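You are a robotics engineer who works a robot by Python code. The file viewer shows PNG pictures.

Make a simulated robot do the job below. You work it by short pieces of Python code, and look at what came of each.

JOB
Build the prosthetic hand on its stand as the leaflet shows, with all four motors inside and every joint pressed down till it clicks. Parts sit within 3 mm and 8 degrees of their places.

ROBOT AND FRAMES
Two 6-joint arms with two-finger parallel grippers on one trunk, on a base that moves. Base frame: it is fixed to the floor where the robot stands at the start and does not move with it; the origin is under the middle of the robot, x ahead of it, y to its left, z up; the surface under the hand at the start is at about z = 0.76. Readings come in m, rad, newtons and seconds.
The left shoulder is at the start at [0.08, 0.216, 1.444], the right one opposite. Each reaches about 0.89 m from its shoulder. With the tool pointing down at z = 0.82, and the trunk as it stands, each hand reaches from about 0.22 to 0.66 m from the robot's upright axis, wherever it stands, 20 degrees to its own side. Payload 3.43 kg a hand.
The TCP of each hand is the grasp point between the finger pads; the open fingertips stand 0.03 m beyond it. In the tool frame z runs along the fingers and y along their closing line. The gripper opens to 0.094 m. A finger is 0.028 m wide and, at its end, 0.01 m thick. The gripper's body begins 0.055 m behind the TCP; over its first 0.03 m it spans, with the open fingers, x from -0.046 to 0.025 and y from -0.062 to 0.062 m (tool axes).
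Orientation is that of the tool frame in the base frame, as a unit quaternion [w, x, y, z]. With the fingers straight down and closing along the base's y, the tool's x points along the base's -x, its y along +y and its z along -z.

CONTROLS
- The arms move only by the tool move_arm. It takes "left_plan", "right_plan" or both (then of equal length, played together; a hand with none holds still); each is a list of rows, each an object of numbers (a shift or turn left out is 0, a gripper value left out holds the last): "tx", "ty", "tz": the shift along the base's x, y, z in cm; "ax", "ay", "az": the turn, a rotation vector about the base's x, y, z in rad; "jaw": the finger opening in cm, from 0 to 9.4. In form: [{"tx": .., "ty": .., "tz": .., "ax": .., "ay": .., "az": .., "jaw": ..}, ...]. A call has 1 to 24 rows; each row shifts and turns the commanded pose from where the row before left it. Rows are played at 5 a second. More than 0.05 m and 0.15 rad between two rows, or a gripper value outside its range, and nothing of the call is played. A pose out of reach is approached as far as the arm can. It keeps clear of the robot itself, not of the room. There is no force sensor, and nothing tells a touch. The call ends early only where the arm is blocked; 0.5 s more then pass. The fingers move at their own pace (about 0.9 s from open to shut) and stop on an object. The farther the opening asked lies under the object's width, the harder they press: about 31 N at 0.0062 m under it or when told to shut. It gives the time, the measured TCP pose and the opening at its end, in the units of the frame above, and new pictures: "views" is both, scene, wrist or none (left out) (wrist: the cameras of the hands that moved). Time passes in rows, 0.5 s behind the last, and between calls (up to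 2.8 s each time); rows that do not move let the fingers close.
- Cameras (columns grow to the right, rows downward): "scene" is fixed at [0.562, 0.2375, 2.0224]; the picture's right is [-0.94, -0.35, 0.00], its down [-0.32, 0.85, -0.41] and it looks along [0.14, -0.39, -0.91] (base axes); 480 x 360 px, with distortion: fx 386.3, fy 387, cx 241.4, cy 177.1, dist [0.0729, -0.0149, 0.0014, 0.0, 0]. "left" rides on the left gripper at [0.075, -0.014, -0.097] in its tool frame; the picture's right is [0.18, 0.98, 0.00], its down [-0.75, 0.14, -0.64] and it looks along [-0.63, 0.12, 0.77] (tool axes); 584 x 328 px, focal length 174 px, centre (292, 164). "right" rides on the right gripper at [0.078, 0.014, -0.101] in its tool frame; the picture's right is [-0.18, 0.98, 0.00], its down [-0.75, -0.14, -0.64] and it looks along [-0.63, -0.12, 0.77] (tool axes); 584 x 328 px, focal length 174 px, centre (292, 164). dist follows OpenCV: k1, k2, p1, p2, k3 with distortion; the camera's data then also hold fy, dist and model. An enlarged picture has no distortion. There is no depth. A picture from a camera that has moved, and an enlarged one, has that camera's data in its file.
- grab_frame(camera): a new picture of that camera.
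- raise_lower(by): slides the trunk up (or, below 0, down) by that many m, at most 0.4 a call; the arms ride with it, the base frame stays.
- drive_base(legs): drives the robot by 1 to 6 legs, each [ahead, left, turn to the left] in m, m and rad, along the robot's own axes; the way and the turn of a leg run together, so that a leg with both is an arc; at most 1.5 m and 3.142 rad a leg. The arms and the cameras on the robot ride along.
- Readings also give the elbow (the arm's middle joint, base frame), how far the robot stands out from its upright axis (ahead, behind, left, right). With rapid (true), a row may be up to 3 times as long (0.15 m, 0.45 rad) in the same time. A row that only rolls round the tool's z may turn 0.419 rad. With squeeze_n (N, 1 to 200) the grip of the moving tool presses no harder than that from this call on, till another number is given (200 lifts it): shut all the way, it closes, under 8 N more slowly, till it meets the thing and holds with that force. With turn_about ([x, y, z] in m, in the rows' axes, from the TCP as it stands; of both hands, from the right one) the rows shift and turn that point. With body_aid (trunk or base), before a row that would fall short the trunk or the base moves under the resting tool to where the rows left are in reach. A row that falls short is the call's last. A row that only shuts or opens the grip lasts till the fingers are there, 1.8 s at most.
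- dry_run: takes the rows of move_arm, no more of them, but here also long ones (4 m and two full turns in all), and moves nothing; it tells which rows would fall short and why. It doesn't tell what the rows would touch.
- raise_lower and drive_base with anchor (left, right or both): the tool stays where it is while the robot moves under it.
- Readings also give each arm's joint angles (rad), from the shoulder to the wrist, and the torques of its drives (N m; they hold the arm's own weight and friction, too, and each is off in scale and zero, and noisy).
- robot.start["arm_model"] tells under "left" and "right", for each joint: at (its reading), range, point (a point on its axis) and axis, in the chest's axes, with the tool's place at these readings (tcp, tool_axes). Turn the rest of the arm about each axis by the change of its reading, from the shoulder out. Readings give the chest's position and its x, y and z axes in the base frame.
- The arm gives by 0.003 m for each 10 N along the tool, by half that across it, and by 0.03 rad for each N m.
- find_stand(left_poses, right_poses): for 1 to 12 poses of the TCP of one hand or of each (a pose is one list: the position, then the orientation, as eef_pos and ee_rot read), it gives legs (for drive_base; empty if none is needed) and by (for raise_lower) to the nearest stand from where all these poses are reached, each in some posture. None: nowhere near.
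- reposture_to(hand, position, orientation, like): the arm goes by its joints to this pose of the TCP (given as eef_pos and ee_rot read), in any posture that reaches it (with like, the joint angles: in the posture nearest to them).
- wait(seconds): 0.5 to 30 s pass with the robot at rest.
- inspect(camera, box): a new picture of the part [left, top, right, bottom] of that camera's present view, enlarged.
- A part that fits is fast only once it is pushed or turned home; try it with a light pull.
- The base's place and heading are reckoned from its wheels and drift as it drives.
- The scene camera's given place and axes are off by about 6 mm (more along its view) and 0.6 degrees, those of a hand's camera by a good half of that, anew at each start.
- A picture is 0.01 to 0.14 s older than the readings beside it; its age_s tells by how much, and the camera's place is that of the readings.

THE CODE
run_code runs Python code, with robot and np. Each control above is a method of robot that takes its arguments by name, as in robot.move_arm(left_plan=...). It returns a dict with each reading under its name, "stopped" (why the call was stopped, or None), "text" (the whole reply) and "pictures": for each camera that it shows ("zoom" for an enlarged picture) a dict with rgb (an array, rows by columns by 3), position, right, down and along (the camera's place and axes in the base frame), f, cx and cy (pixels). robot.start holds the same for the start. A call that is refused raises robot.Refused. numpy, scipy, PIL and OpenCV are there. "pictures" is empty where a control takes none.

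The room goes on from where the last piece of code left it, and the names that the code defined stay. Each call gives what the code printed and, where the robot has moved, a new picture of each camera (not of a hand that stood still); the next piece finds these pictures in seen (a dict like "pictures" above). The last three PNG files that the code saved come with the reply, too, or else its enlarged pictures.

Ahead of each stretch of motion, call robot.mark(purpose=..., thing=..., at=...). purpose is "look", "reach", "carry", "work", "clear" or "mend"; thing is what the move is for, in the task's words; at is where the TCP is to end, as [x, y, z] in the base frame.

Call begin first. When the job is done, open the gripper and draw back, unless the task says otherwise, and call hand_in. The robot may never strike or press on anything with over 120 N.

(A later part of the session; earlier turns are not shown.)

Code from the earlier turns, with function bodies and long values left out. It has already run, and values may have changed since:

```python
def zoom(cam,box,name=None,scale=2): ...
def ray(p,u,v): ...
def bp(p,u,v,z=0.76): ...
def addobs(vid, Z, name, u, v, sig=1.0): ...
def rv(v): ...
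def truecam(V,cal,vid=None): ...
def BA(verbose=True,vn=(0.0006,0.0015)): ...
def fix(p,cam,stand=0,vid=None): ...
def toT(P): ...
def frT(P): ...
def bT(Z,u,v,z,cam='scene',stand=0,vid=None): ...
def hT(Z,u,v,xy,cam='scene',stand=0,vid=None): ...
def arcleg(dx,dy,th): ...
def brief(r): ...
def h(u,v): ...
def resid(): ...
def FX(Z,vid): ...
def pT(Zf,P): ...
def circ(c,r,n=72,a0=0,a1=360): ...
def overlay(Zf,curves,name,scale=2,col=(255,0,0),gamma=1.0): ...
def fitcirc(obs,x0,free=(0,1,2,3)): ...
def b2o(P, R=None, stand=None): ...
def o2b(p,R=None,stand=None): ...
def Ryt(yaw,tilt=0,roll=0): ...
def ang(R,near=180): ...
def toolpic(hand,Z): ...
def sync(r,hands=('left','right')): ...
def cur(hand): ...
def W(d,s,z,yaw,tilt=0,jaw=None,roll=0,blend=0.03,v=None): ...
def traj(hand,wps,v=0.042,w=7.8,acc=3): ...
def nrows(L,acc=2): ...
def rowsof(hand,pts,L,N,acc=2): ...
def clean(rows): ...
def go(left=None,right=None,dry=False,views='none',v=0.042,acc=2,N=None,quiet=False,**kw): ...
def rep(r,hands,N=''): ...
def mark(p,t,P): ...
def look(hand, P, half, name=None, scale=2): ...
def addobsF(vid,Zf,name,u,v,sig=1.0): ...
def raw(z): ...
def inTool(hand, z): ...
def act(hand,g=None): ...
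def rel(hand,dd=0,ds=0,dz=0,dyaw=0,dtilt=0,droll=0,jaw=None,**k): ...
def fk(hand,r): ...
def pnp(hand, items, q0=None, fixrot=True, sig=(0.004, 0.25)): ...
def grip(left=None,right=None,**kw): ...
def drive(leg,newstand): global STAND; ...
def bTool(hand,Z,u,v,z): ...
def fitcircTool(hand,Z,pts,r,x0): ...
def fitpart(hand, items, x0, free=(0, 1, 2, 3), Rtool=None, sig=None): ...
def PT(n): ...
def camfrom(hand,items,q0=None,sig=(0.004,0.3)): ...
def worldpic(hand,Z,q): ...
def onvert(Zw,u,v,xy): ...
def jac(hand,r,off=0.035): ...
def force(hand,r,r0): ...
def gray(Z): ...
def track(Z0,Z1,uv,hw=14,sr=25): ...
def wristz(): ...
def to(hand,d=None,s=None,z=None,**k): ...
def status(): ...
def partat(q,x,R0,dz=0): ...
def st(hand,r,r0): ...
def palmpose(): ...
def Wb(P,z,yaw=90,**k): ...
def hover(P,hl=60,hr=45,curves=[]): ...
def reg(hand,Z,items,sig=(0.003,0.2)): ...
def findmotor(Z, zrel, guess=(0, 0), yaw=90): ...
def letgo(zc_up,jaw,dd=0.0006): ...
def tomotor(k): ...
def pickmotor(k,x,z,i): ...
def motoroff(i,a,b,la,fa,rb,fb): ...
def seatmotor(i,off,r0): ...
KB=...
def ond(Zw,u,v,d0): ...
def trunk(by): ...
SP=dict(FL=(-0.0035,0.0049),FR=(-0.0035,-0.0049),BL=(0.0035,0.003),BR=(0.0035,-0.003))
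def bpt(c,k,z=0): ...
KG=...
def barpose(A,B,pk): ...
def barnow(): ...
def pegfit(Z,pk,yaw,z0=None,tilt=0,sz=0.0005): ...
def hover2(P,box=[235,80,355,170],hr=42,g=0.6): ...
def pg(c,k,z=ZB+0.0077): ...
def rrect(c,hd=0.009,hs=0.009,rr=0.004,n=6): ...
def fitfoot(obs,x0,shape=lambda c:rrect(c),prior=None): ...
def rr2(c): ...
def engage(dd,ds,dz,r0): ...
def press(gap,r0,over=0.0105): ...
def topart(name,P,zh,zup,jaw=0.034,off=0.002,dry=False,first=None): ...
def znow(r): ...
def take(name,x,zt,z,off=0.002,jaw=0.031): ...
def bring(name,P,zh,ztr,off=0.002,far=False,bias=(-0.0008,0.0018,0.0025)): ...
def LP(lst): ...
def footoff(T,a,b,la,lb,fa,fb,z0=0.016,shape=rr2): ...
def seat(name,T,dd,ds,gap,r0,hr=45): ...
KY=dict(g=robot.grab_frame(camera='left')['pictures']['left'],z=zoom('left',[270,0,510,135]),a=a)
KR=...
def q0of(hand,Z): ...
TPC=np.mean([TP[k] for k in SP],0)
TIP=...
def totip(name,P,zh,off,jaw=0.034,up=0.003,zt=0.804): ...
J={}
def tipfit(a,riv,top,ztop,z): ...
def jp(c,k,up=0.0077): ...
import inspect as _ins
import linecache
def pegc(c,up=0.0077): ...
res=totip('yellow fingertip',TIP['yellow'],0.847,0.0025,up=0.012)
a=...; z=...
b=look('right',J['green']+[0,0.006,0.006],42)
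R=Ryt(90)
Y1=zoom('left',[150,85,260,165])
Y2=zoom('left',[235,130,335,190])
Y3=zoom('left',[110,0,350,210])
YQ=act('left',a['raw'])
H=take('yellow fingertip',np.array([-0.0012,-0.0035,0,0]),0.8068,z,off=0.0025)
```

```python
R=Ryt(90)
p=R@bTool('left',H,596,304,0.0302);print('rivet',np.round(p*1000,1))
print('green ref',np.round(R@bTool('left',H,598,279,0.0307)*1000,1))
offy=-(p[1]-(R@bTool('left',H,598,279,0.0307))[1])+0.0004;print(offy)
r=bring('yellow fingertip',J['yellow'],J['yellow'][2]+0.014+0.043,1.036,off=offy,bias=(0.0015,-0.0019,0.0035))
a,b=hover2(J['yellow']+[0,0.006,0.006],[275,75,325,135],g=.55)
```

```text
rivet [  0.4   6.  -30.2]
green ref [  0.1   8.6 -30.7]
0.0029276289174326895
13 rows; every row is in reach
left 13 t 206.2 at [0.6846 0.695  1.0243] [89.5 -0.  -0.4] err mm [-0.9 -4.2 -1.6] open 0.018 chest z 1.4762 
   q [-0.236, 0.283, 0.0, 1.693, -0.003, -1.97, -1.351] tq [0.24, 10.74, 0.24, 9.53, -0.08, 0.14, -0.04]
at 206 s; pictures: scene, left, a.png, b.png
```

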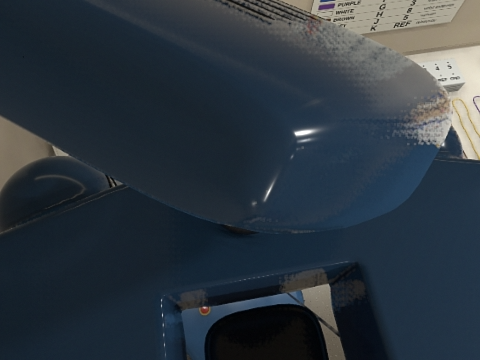

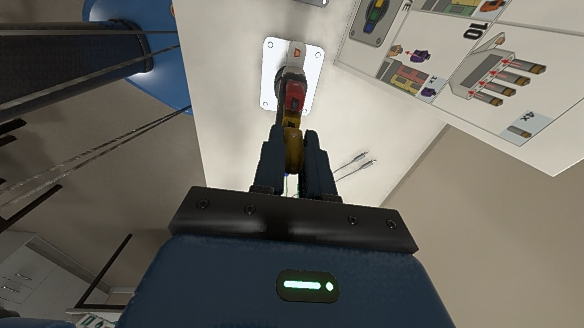

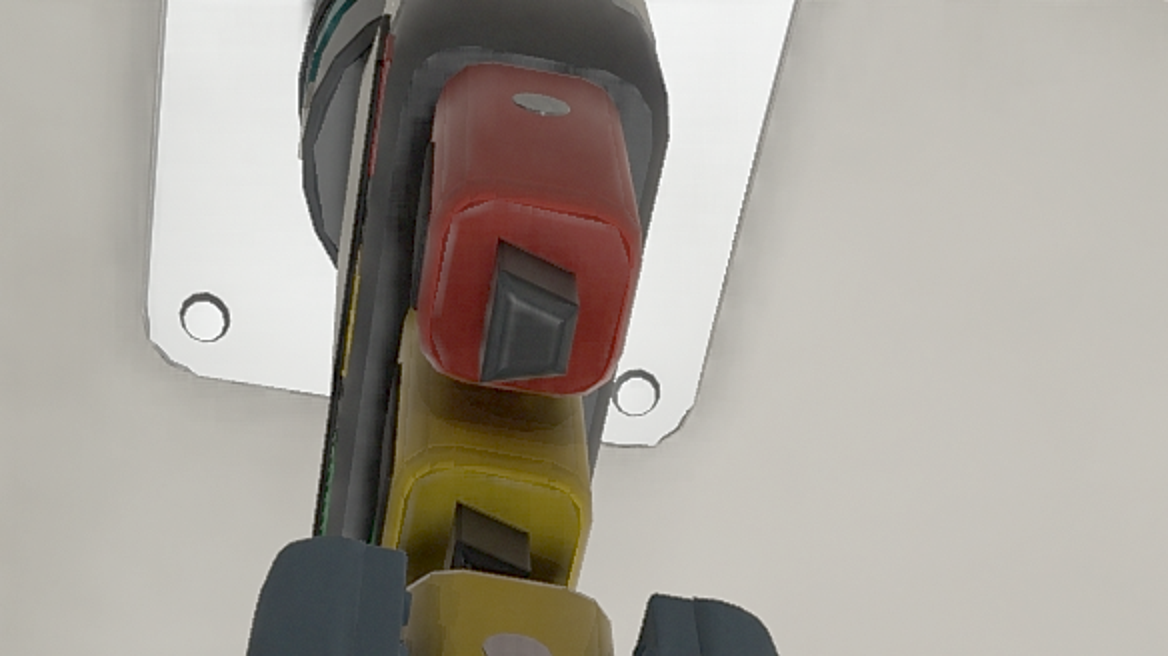

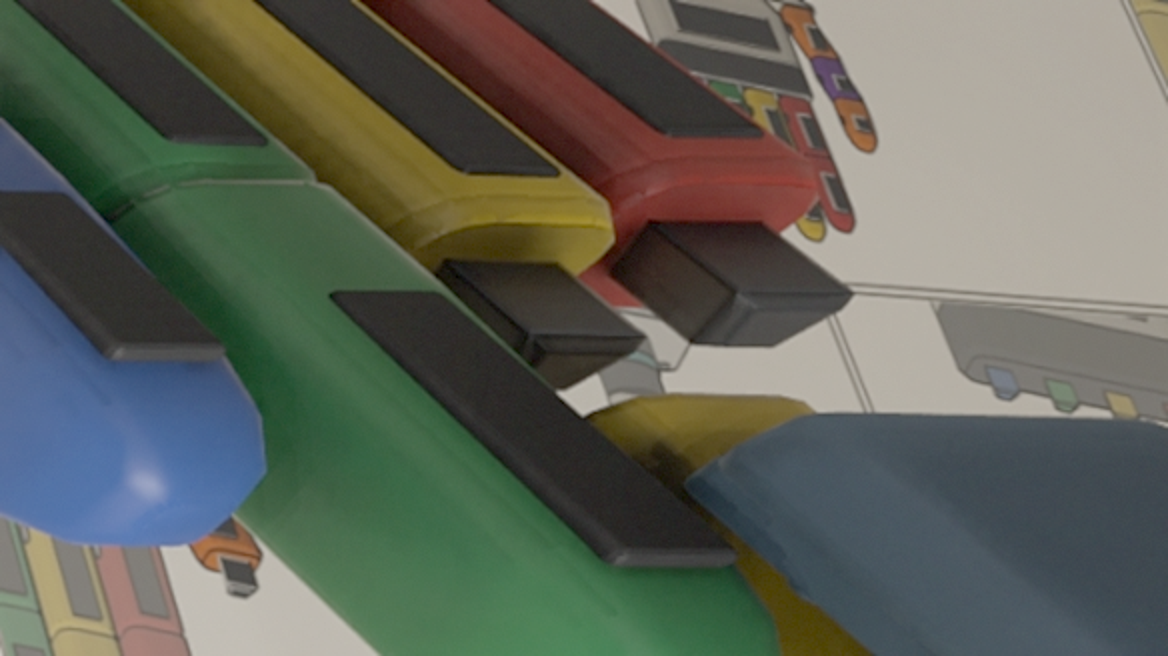

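```python
off,aw,bw,ql=footoff(J['yellow'],a,b,[(jp('red','FL',0),(499,238)),(jp('red','FL'),(499,268)),(jp('red','FR'),(481,383)),(jp('red','BL'),(580,305)),(jp('red','BR'),(565,374)),(jp('yellow','FL',0),(457,501)),(jp('yellow','FL'),(455,539)),('sFR',(204,317)),('sBR',(636,393))],
 [(jp('yellow','FR',0),(448,261)),(jp('yellow','FL',0),(558,263)),(jp('yellow','FL'),(646,337)),(jp('yellow','FR'),(533,334)),(jp('red','FR',0),(652,222)),(jp('red','FL',0),(762,223)),(jp('red','BR',0),(611,271)),(jp('red','FL'),(852,293))],
 [(475,573),(555,586),(420,581),(598,602)],[(680,394),(780,396),(635,398),(597,412),(805,404)],z0=0.016)
```

```text
tool [ 0.6847  0.699   1.0243 89.7597  0.2628 -0.4362] 0.9 1.5 
off [ 1.3 -1.9 17.3] [0.2 0.2 0.6 0.  0.5 0.1 0.1 0.7 0.2] foot-tcp [  0.6  -2.7 -41.6]
at 206 s; pictures: none, as the robot has not moved
```

```python
mark('carry','yellow fingertip',[*J['yellow'][:2],1.018])
r=go([rel('left',-0.0002,0.0008,-0.0062)],v=0.008,acc=1)
a,b=hover2(J['yellow']+[0,0.006,0.006],[275,75,325,135],g=.55)
```

```text
left 2 t 207.0 at [0.6836 0.6996 1.0176] [89.7 -0.1 -0.2] err mm [-1.8 -0.4 -2.1] open 0.018 chest z 1.4762 
   q [-0.23, 0.278, 0.0, 1.681, -0.003, -1.953, -1.358] tq [0.41, 10.7, 0.51, 8.96, -0.06, 0.07, 0.04]
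at 207 s; pictures: scene, left, a.png, b.png
```

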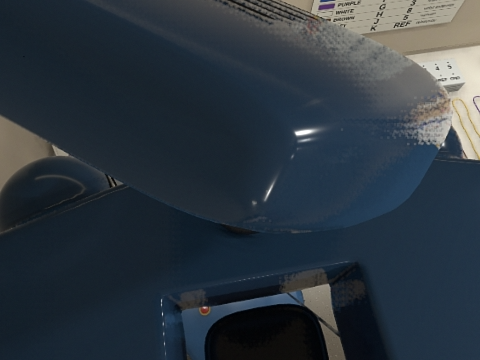

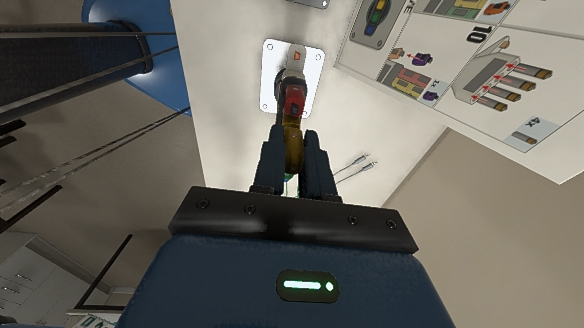

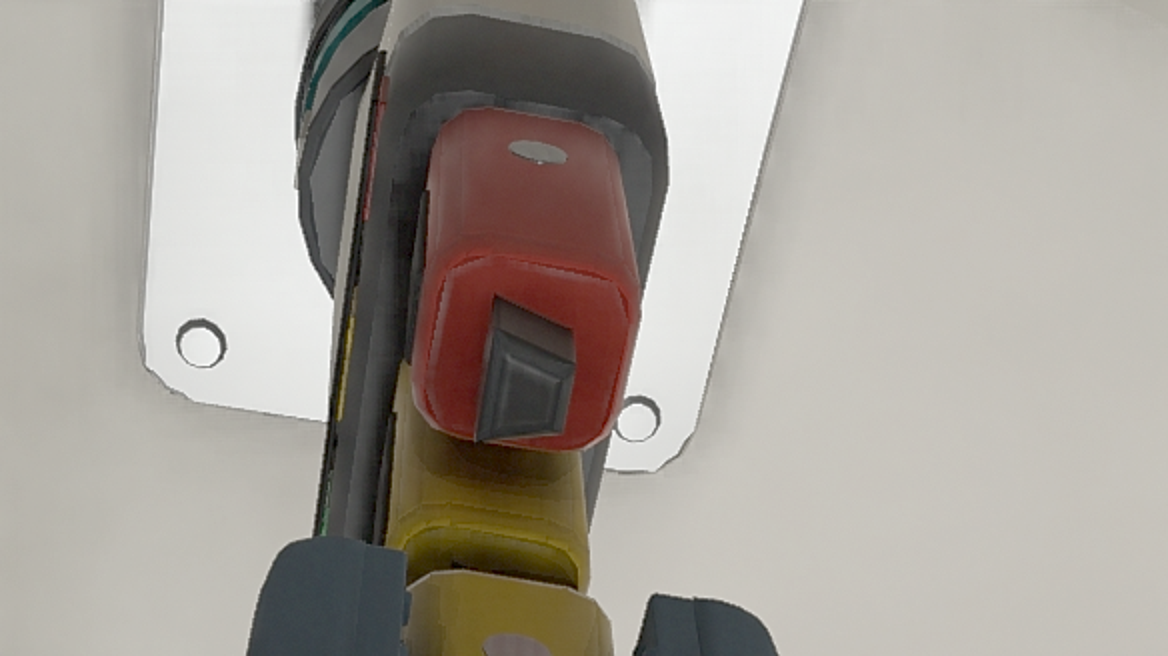

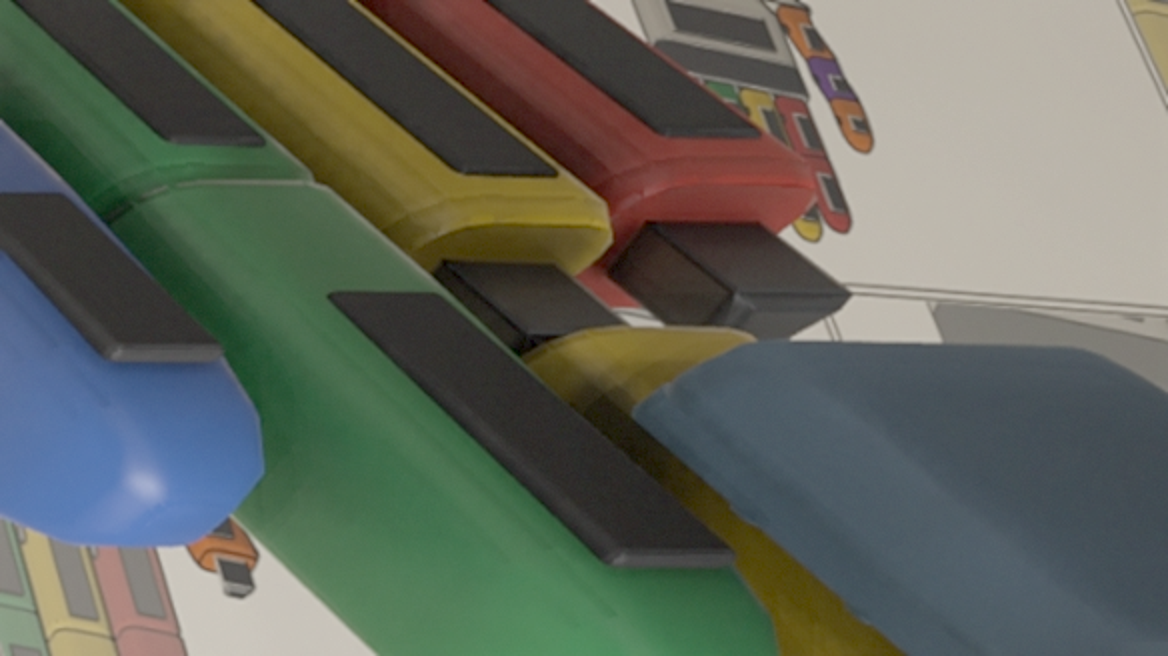

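```python
off,aw,bw,ql=footoff(J['yellow'],a,b,[(jp('red','FL',0),(496,294)),(jp('red','FL'),(495,326)),(jp('red','FR'),(476,443)),(jp('red','BL'),(577,363)),(jp('red','BR'),(562,434)),(jp('yellow','FL',0),(454,562)),('sFR',(201,343)),('sBR',(637,418))],
 [(jp('yellow','FR',0),(445,261)),(jp('yellow','FL',0),(555,263)),(jp('yellow','FR'),(530,335)),(jp('red','FR',0),(649,222)),(jp('red','FL',0),(759,223)),(jp('red','BR',0),(608,271)),(jp('red','FL'),(851,294))],
 [(475,573),(555,586),(420,581),(598,602)],[(620,326),(720,328),(572,332),(533,349),(745,335)],z0=0.011)
```

```text
tool [ 0.6848  0.7009  1.0163 89.5625  0.2844 -0.4156] 1.0 1.5 
off [ 1.3  0.6 10.5] [0.3 0.5 0.5 0.  0.1 0.4 0.1 0.  0.4] foot-tcp [  0.6  -2.2 -40.4]
at 207 s; pictures: none, as the robot has not moved
```

```python
r0=r;r,b=seat('yellow fingertip',J['yellow']-[0,0.006,0.006],-0.0008,-0.0003,0.0108,r0,hr=42)
a=zoom('left',[275,75,325,135]);a['raw']=a;overlay(a,[],'a.png',gamma=.55);
```

```text
cmd [0.6845 0.6997 1.0129] read [0.6823 0.6971 1.0133] F [-0.9  1.4  4.1] open 0.018 [-0.88, 9.47, -0.1, 7.9, 0.05, 0.36, 0.07]
RESISTS
at 208 s; pictures: scene, left, b.png, a.png
```

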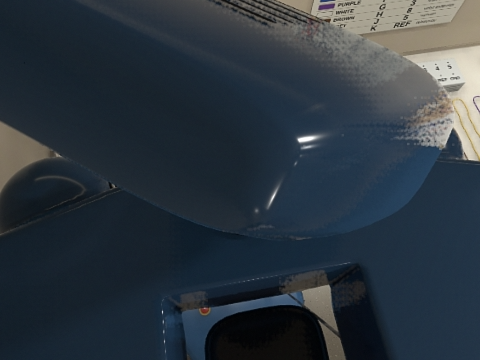

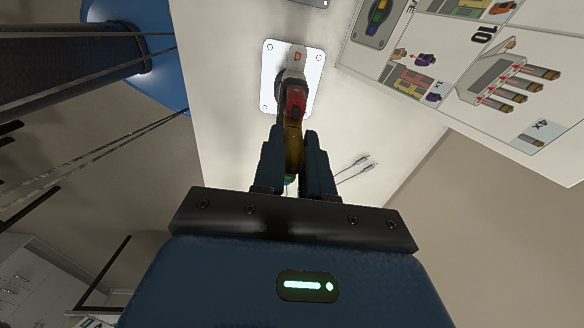

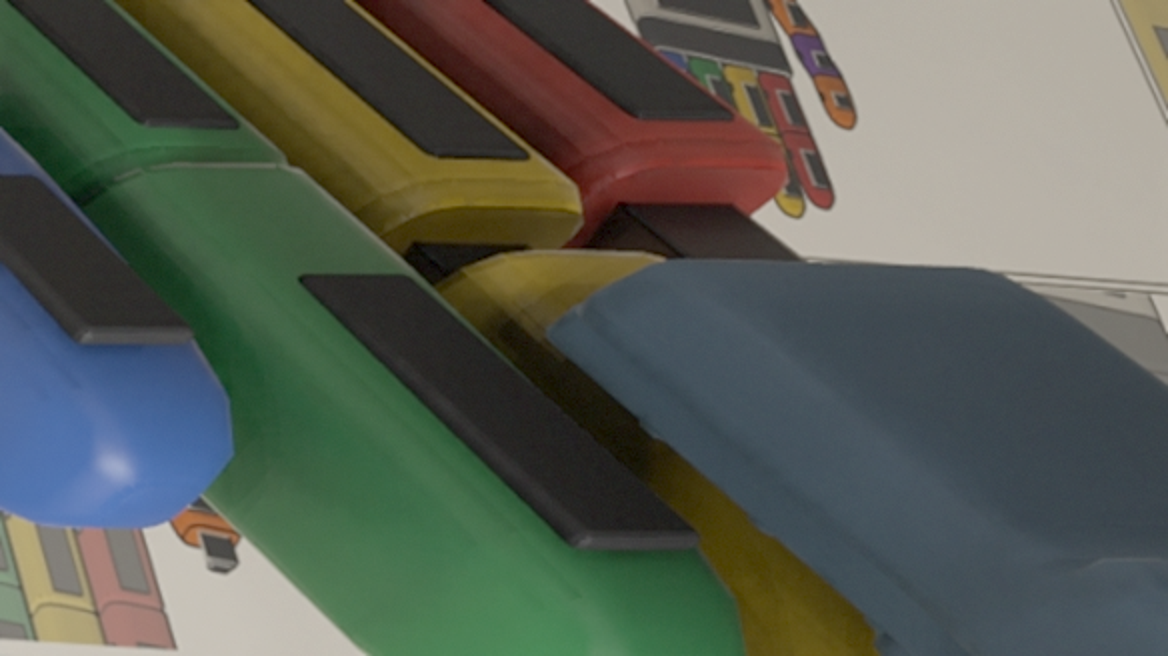

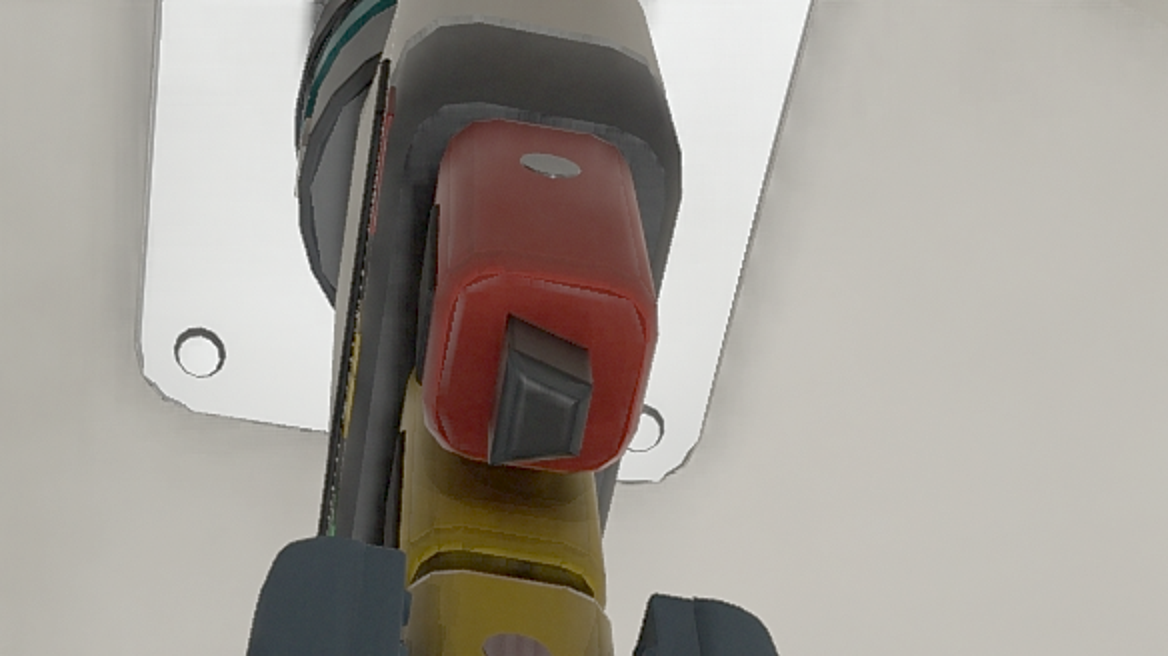

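```python
mark('work','yellow fingertip',[*J['yellow'][:2],1.007])
r,F=press(0.004,r0)
b=look('right',J['yellow']+[0,0.006,0.006],42);overlay(b,[],'b.png',gamma=.6);
a=zoom('left',[275,75,325,135]);a['raw']=a;overlay(a,[],'a.png',gamma=.55);
```

```text
cmd [0.6835 0.6997 0.9969] read [0.6828 0.6971 1.0074] F [-1.2  3.8 30. ] open 0.018 [-1.88, 1.48, 0.2, -2.1, 0.65, 0.22, -0.02]
at 209 s; pictures: scene, left, b.png, a.png
```

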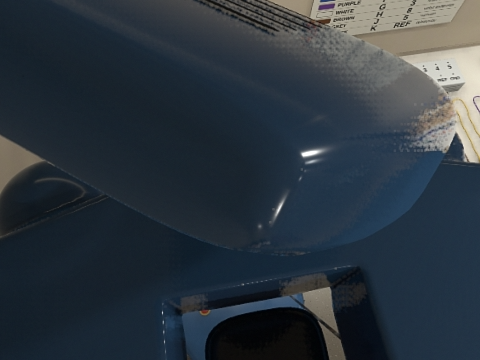

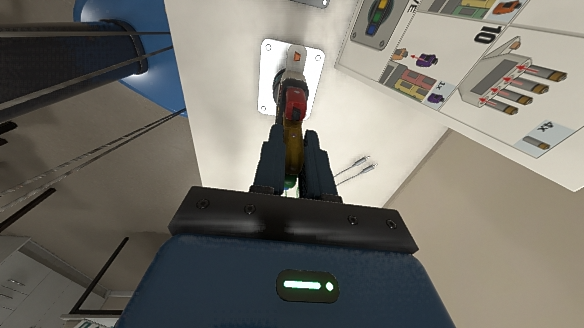

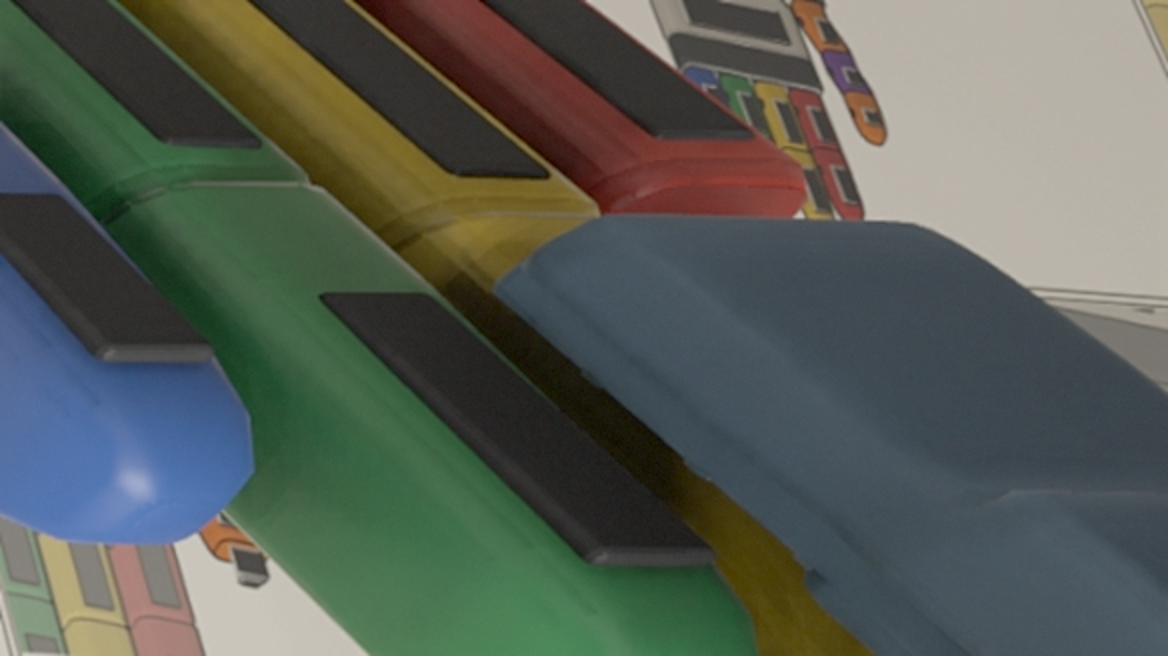

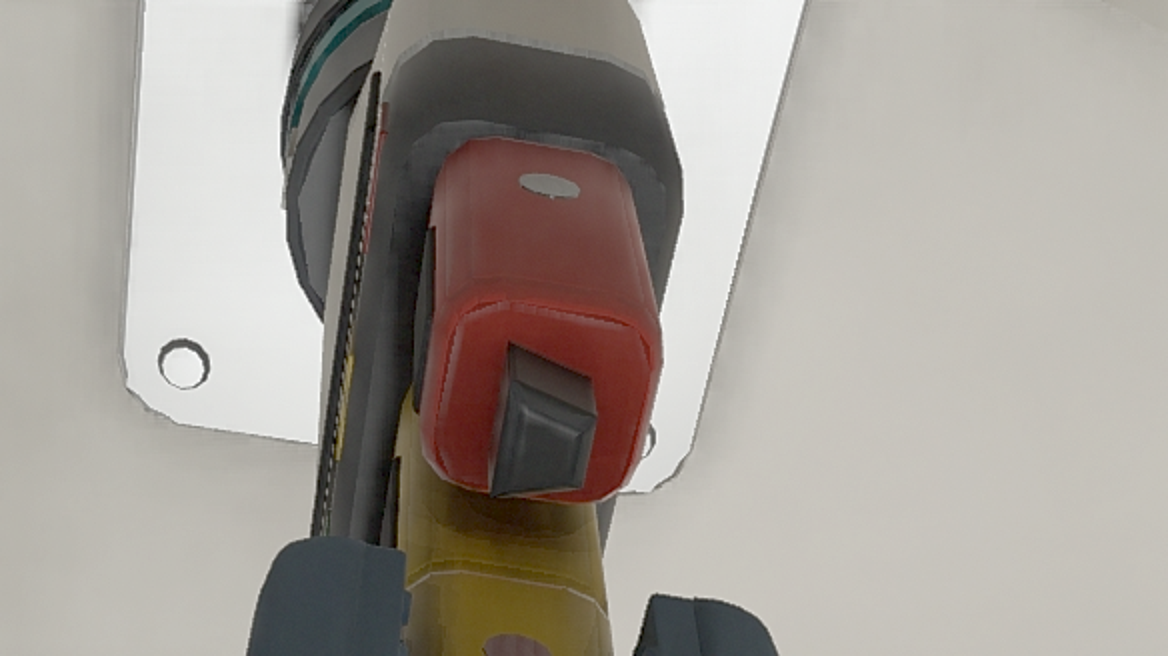

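```python
for nm,Z in [('KB',KB),('KG',KG),('KY',KY),('KR',KR)]:
    try: print(nm,np.round(act('left',Z['g']),3))
    except Exception as e: print(nm,e)
mark('clear','yellow fingertip',[0.684,0.70,1.007])
letgo(0.0098,0.031,0.0006)
c=cur('left')
go([W(c[0],0.765,c[2]+0.012,90),Wb(TIP['red']+[0,0.003,0],0.89),Wb(TIP['red']+[0,0.003,0],0.805)],dry=True);
```

```text
KB [ 0.694  0.888  0.848 89.897  0.036 -0.14 ]
KG [  0.609   0.918   0.98  165.107  -0.229  -0.143]
KY [ 0.574  0.885  0.858 89.965  0.01   0.129]
KR [ 0.633  0.939  0.856 90.102 -0.117 -0.266]
left opening 0.0309 t 210.3 None
14 rows; every row is in reach
at 210 s; pictures: scene, left
```

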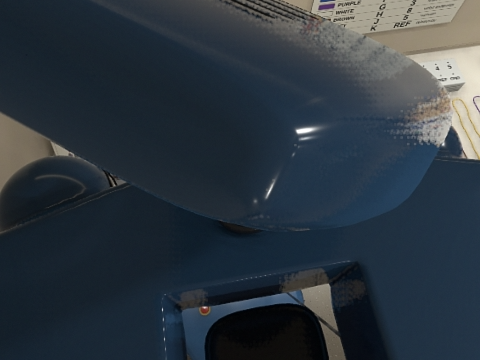

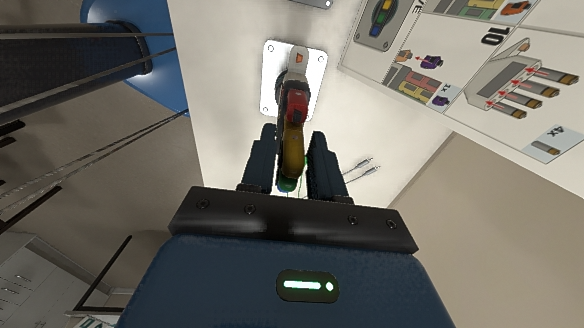

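```python
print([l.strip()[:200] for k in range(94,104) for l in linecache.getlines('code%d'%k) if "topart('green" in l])
res=totip('red fingertip',TIP['red'],0.846,0.002,up=0.012)
if res: 
    r,a=res;z=znow(r);print(z)
b=look('right',J['yellow']+[0,0.006,0.006],42);overlay(b,[],'b.png',gamma=.6);
```

```text
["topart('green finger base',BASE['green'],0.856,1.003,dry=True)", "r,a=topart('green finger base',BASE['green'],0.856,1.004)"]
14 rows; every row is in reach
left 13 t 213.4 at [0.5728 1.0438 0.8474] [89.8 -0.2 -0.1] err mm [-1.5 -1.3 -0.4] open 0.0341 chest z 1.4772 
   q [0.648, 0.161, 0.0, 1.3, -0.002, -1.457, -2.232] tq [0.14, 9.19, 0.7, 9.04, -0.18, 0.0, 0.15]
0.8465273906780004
at 213 s; pictures: scene, left, a.png, b.png
```

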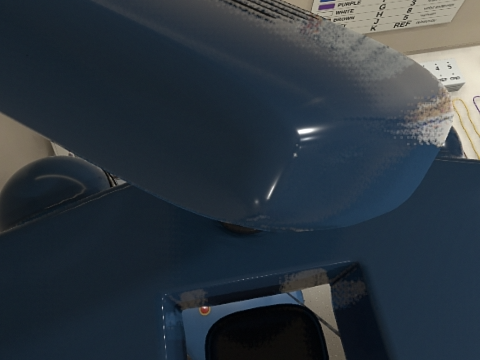

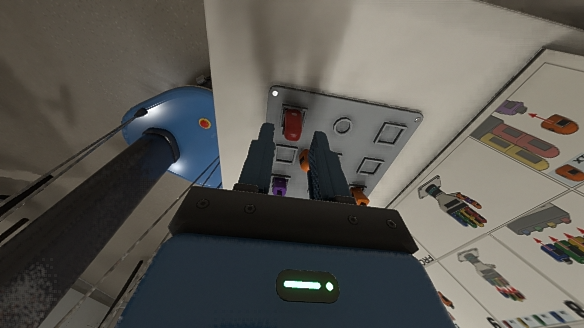

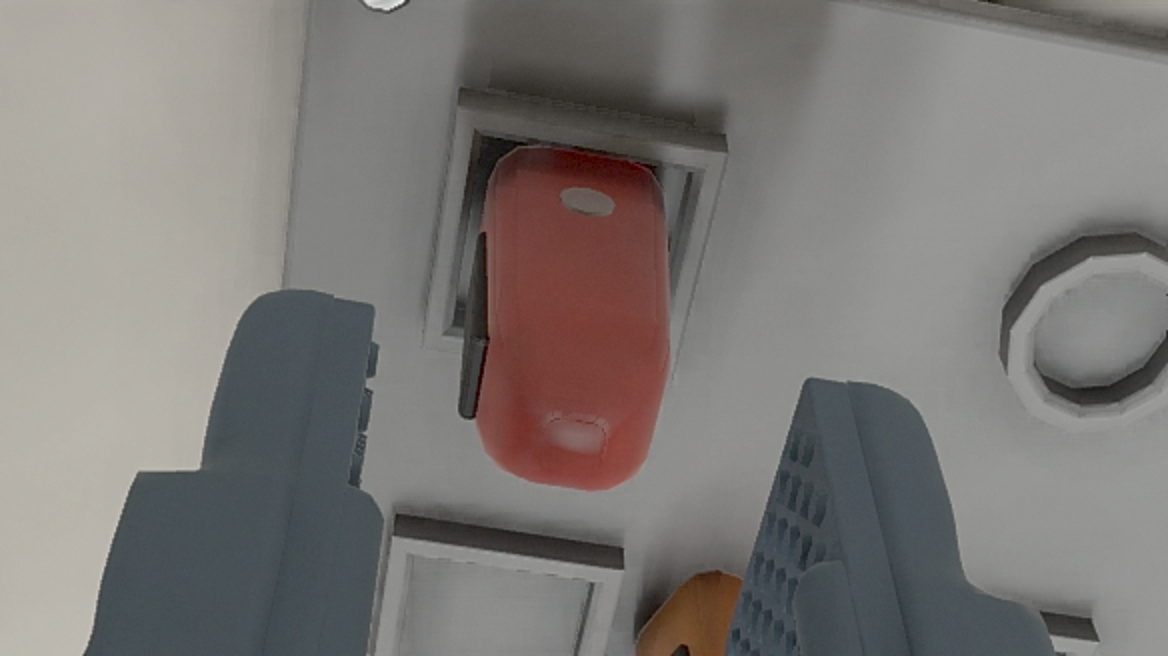

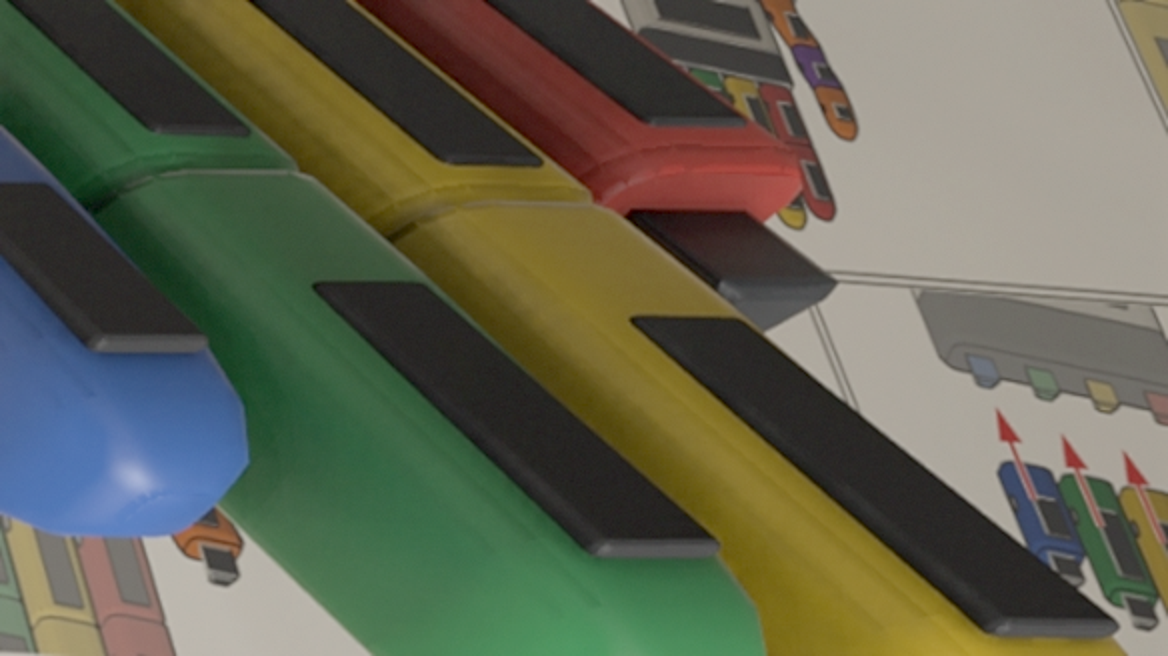

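```python
x=tipfit(a,(587,201),(577,437),0.8067,z)
RA=a
x0=np.array([max(x[0]-0.001,0)*0.8,min(x[1]+0.003,0)*0.3-0.003,0,0]);print(x0)
H=take('red fingertip',x0,0.8068,z,off=0.003)
```

```text
tip rel [  1.1  -2.6 -71.2] [  1.5  -1.3 -39.8]
[ 0.0002 -0.003   0.      0.    ]
left opening 0.0176 t 215.5 None
left  t 215.5 at [0.5736 1.0426 0.8064] [89.8 -0.1 -0. ] err mm [-0.8 -2.5 -1.7] open 0.0176 chest z 1.4772 
   q [0.646, 0.202, 0.0, 1.11, -0.002, -1.312, -2.231] tq [0.01, 9.08, 0.47, 8.74, -0.11, 0.04, 0.06]
at 216 s; pictures: scene, left, c.png
```

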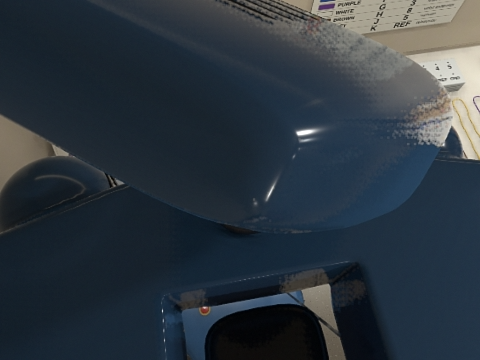

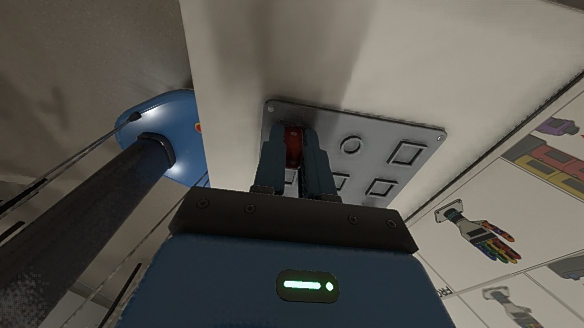

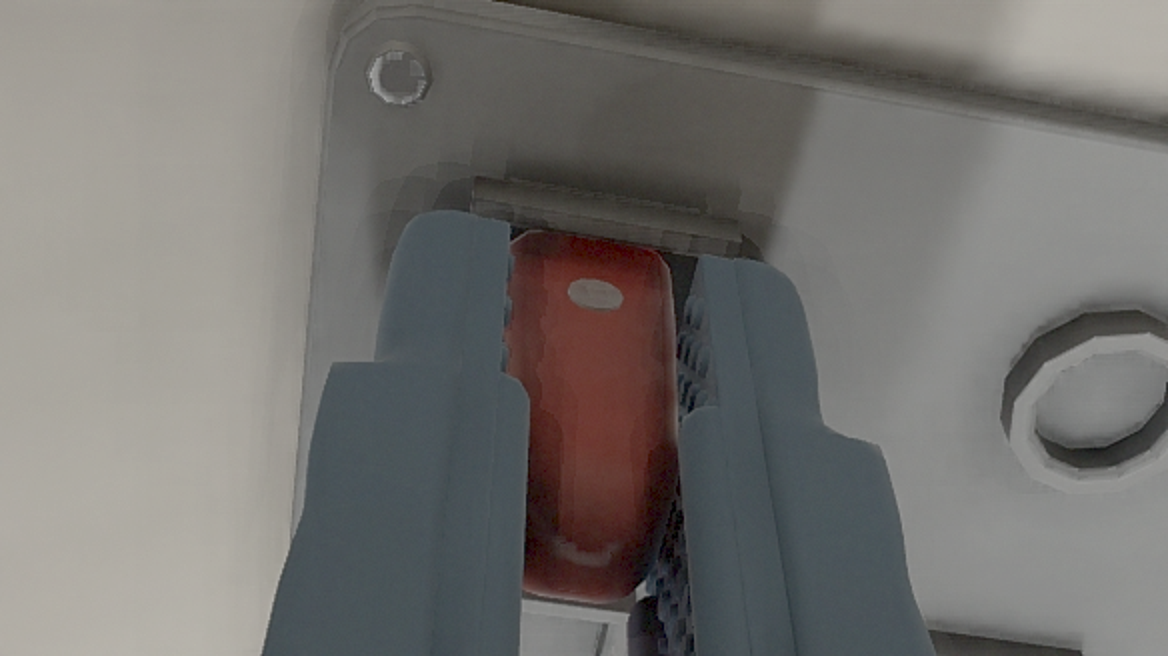

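```python
p=R@bTool('left',H,595,294,0.031);offr=0.0086-p[1]+0.0004;print(offr)
r=bring('red fingertip',J['red'],J['red'][2]+0.0125+0.043,1.031,off=offr,bias=(0.0006,-0.0006,0.003))
a,b=hover2(J['red']+[0,0.006,0.006],[270,75,320,135],g=.55)
a3=zoom('left',[250,30,340,135]);a3['raw']=a3;overlay(a3,[],'c.png',gamma=.55);
```

```text
0.0023315092129455517
13 rows; every row is in reach
left 13 t 218.6 at [0.6814 0.7204 1.022 ] [89.8 -0.2 -0.2] err mm [-3.2 -2.   2.9] open 0.0176 chest z 1.4768 
   q [-0.182, 0.262, 0.0, 1.714, -0.005, -1.972, -1.403] tq [0.62, 10.32, 0.59, 9.75, 0.02, -0.05, -0.07]
at 219 s; pictures: scene, left, a.png, b.png, c.png
```

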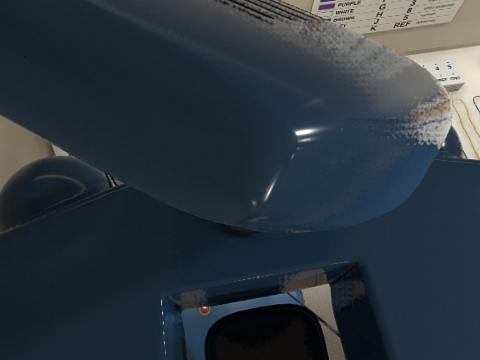

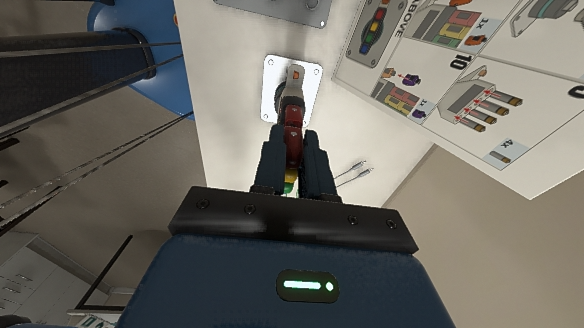

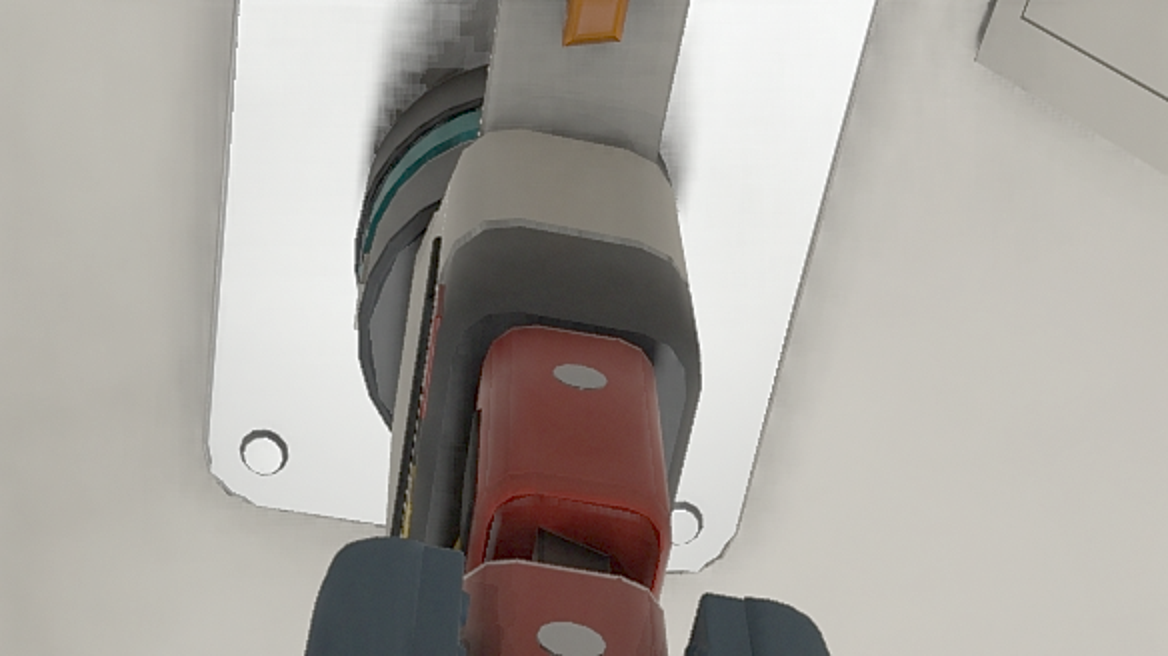

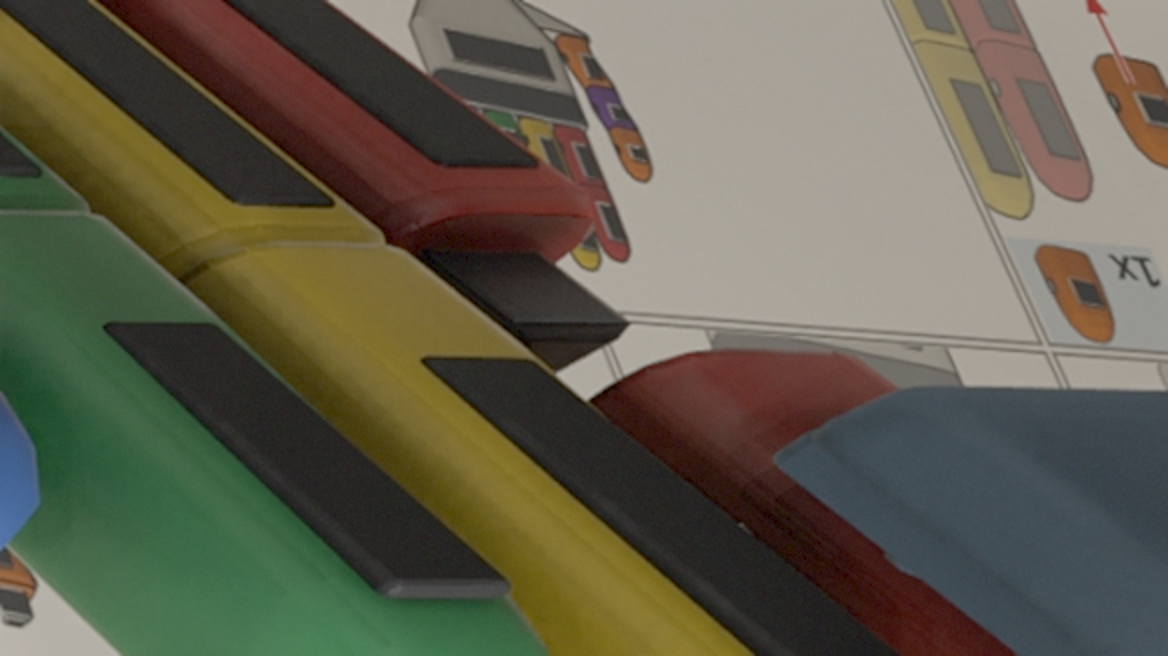

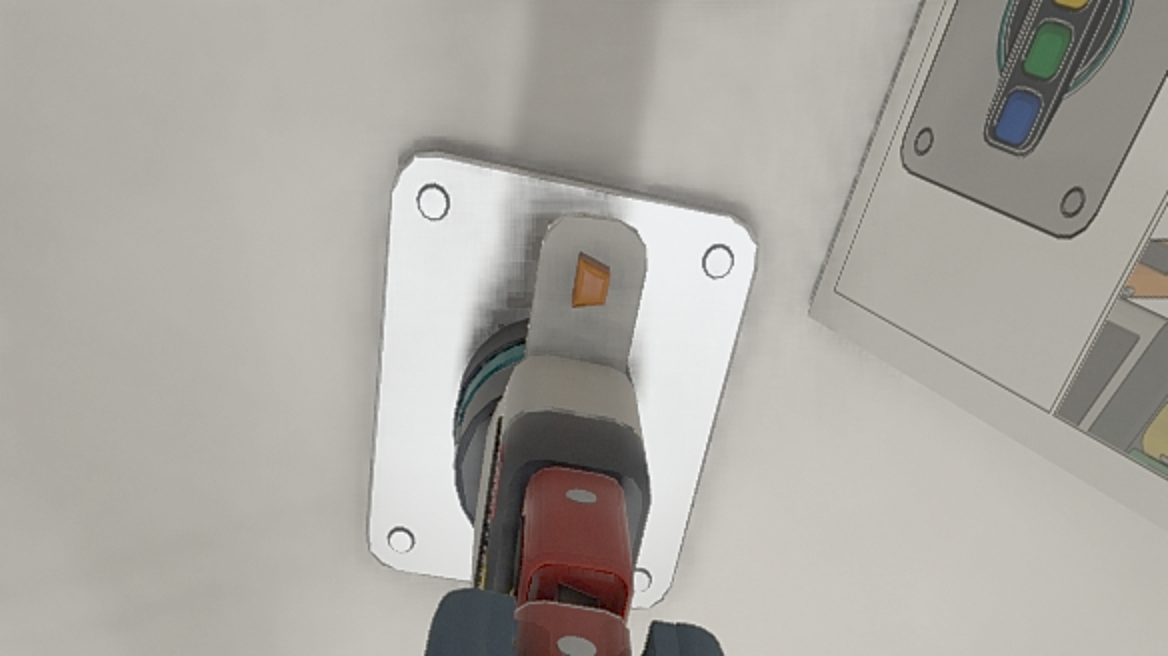

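```python
tp=lambda k,up=0: TPC+[*SP[k],up]
off,aw,bw,ql=footoff(J['red'],a,b,[(jp('red','FL',0),(539,528)),(jp('red','BL',0),(610,557)),('sFR',(264,452)),('sBR',(680,524)),(tp('FR'),(563,45)),(tp('BR'),(622,40))],
 [(jp('red','FR',0),(430,250)),(jp('red','FL',0),(538,252)),(jp('red','FR'),(522,321)),(jp('red','FL'),(628,324))],
 [(530,562),(610,575),(477,569),(652,591)],[(720,351),(820,352),(668,359),(620,382),(595,399),(850,359)],z0=0.016)
R3=worldpic('left',a3,ql);R3q=ql
```

```text
tool [ 0.6822  0.7222  1.0169 89.9249  0.1316 -0.1932] 1.1 2.5 
off [-1.5  0.8 16.6] [0.5 0.2 0.5 0.1 0.1 0.1 0.4 0.4 0.2 0.8] foot-tcp [  0.3  -0.7 -39.6]
at 219 s; pictures: none, as the robot has not moved
```

```python
mark('carry','red fingertip',[*J['red'][:2],1.012])
r=go([rel('left',0.0008,-0.0005,-0.0056)],v=0.008,acc=1)
a,b=hover2(J['red']+[0,0.006,0.006],[270,75,320,135],g=.55)
```

```text
left 2 t 219.2 at [0.684  0.7202 1.0124] [89.8 -0.3 -0.1] err mm [-1.4 -1.8 -1.1] open 0.0176 chest z 1.4768 
   q [-0.182, 0.262, 0.0, 1.686, -0.005, -1.946, -1.403] tq [-0.25, 11.2, 0.53, 9.68, -0.11, 0.14, -0.07]
at 219 s; pictures: scene, left, a.png, b.png
```

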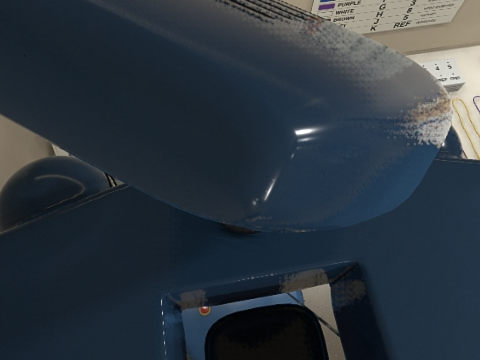

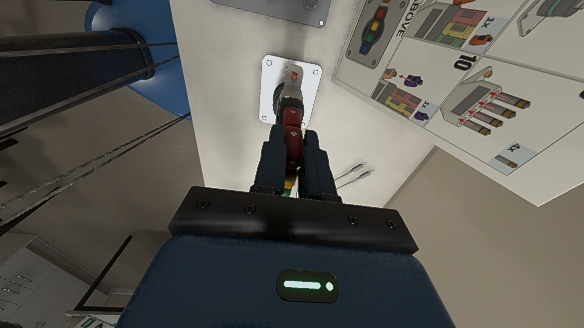

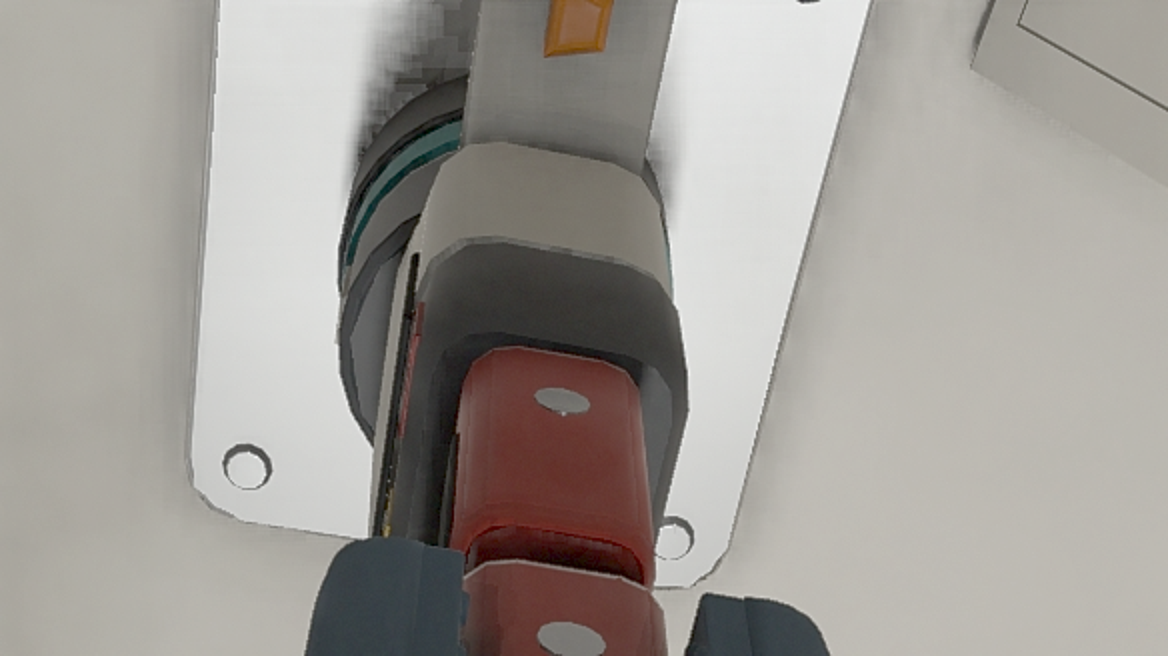

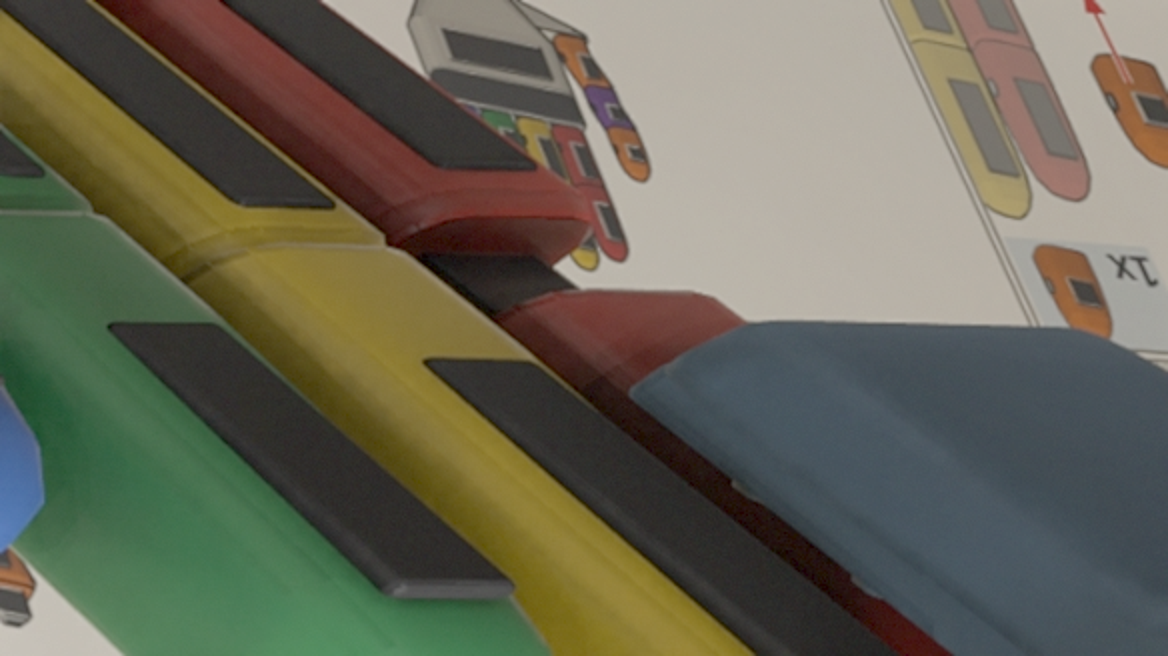

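```python
riv=np.array([J['red'][0],J['red'][1]+0.0095,0])
rz=onvert(aw,580,376,riv[:2]);print(rz)
RIVR=toT(bp(aw,*h(580,376),0.93)) if False else None
# rivet of the red base as seen in the last registered picture: take it on the plane s=const
def ons(Zw,u,v,s):
    P0=toT(bp(Zw,*h(u,v),0.8));P1=toT(bp(Zw,*h(u,v),0.9));t=(s-P0[1])/(P1[1]-P0[1]);return P0+t*(P1-P0)
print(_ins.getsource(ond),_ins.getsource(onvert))
```

```text
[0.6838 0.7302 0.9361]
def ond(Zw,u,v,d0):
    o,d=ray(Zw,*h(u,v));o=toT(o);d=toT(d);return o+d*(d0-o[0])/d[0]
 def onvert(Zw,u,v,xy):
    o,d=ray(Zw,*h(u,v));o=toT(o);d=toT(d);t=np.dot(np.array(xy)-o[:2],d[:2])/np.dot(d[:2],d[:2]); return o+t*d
at 219 s; pictures: none, as the robot has not moved
```

```python
def ons(Zw,u,v,s0):
    o,d=ray(Zw,*h(u,v));o=toT(o);d=toT(d);return o+d*(s0-o[1])/d[1]
RIVR=ons(aw,580,376,0.7302);print(RIVR)
off,aw,bw,ql=footoff(J['red'],a,b,[(RIVR,(562,401)),('sFR',(247,466)),('sBR',(671,539)),(tp('FR'),(545,56)),(tp('BR'),(604,51))],
 [(jp('red','FR',0),(428,254)),(jp('red','FL',0),(536,256))],
 [(530,562),(610,575),(477,569),(652,591)],[(585,290),(680,291),(540,298),(505,316),(715,299)],z0=0.009)
```

```text
[0.6838 0.7302 0.9362]
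tool [ 0.684   0.722   1.0103 89.8348  0.0148 -0.3746] 1.1 0.8 
off [ 0.2 -0.   8.7] [0.2 0.3 0.7 0.8 0.2 0.3 0.2 0.9 0.1] foot-tcp [  0.3  -1.3 -40.9]
at 219 s; pictures: none, as the robot has not moved
```

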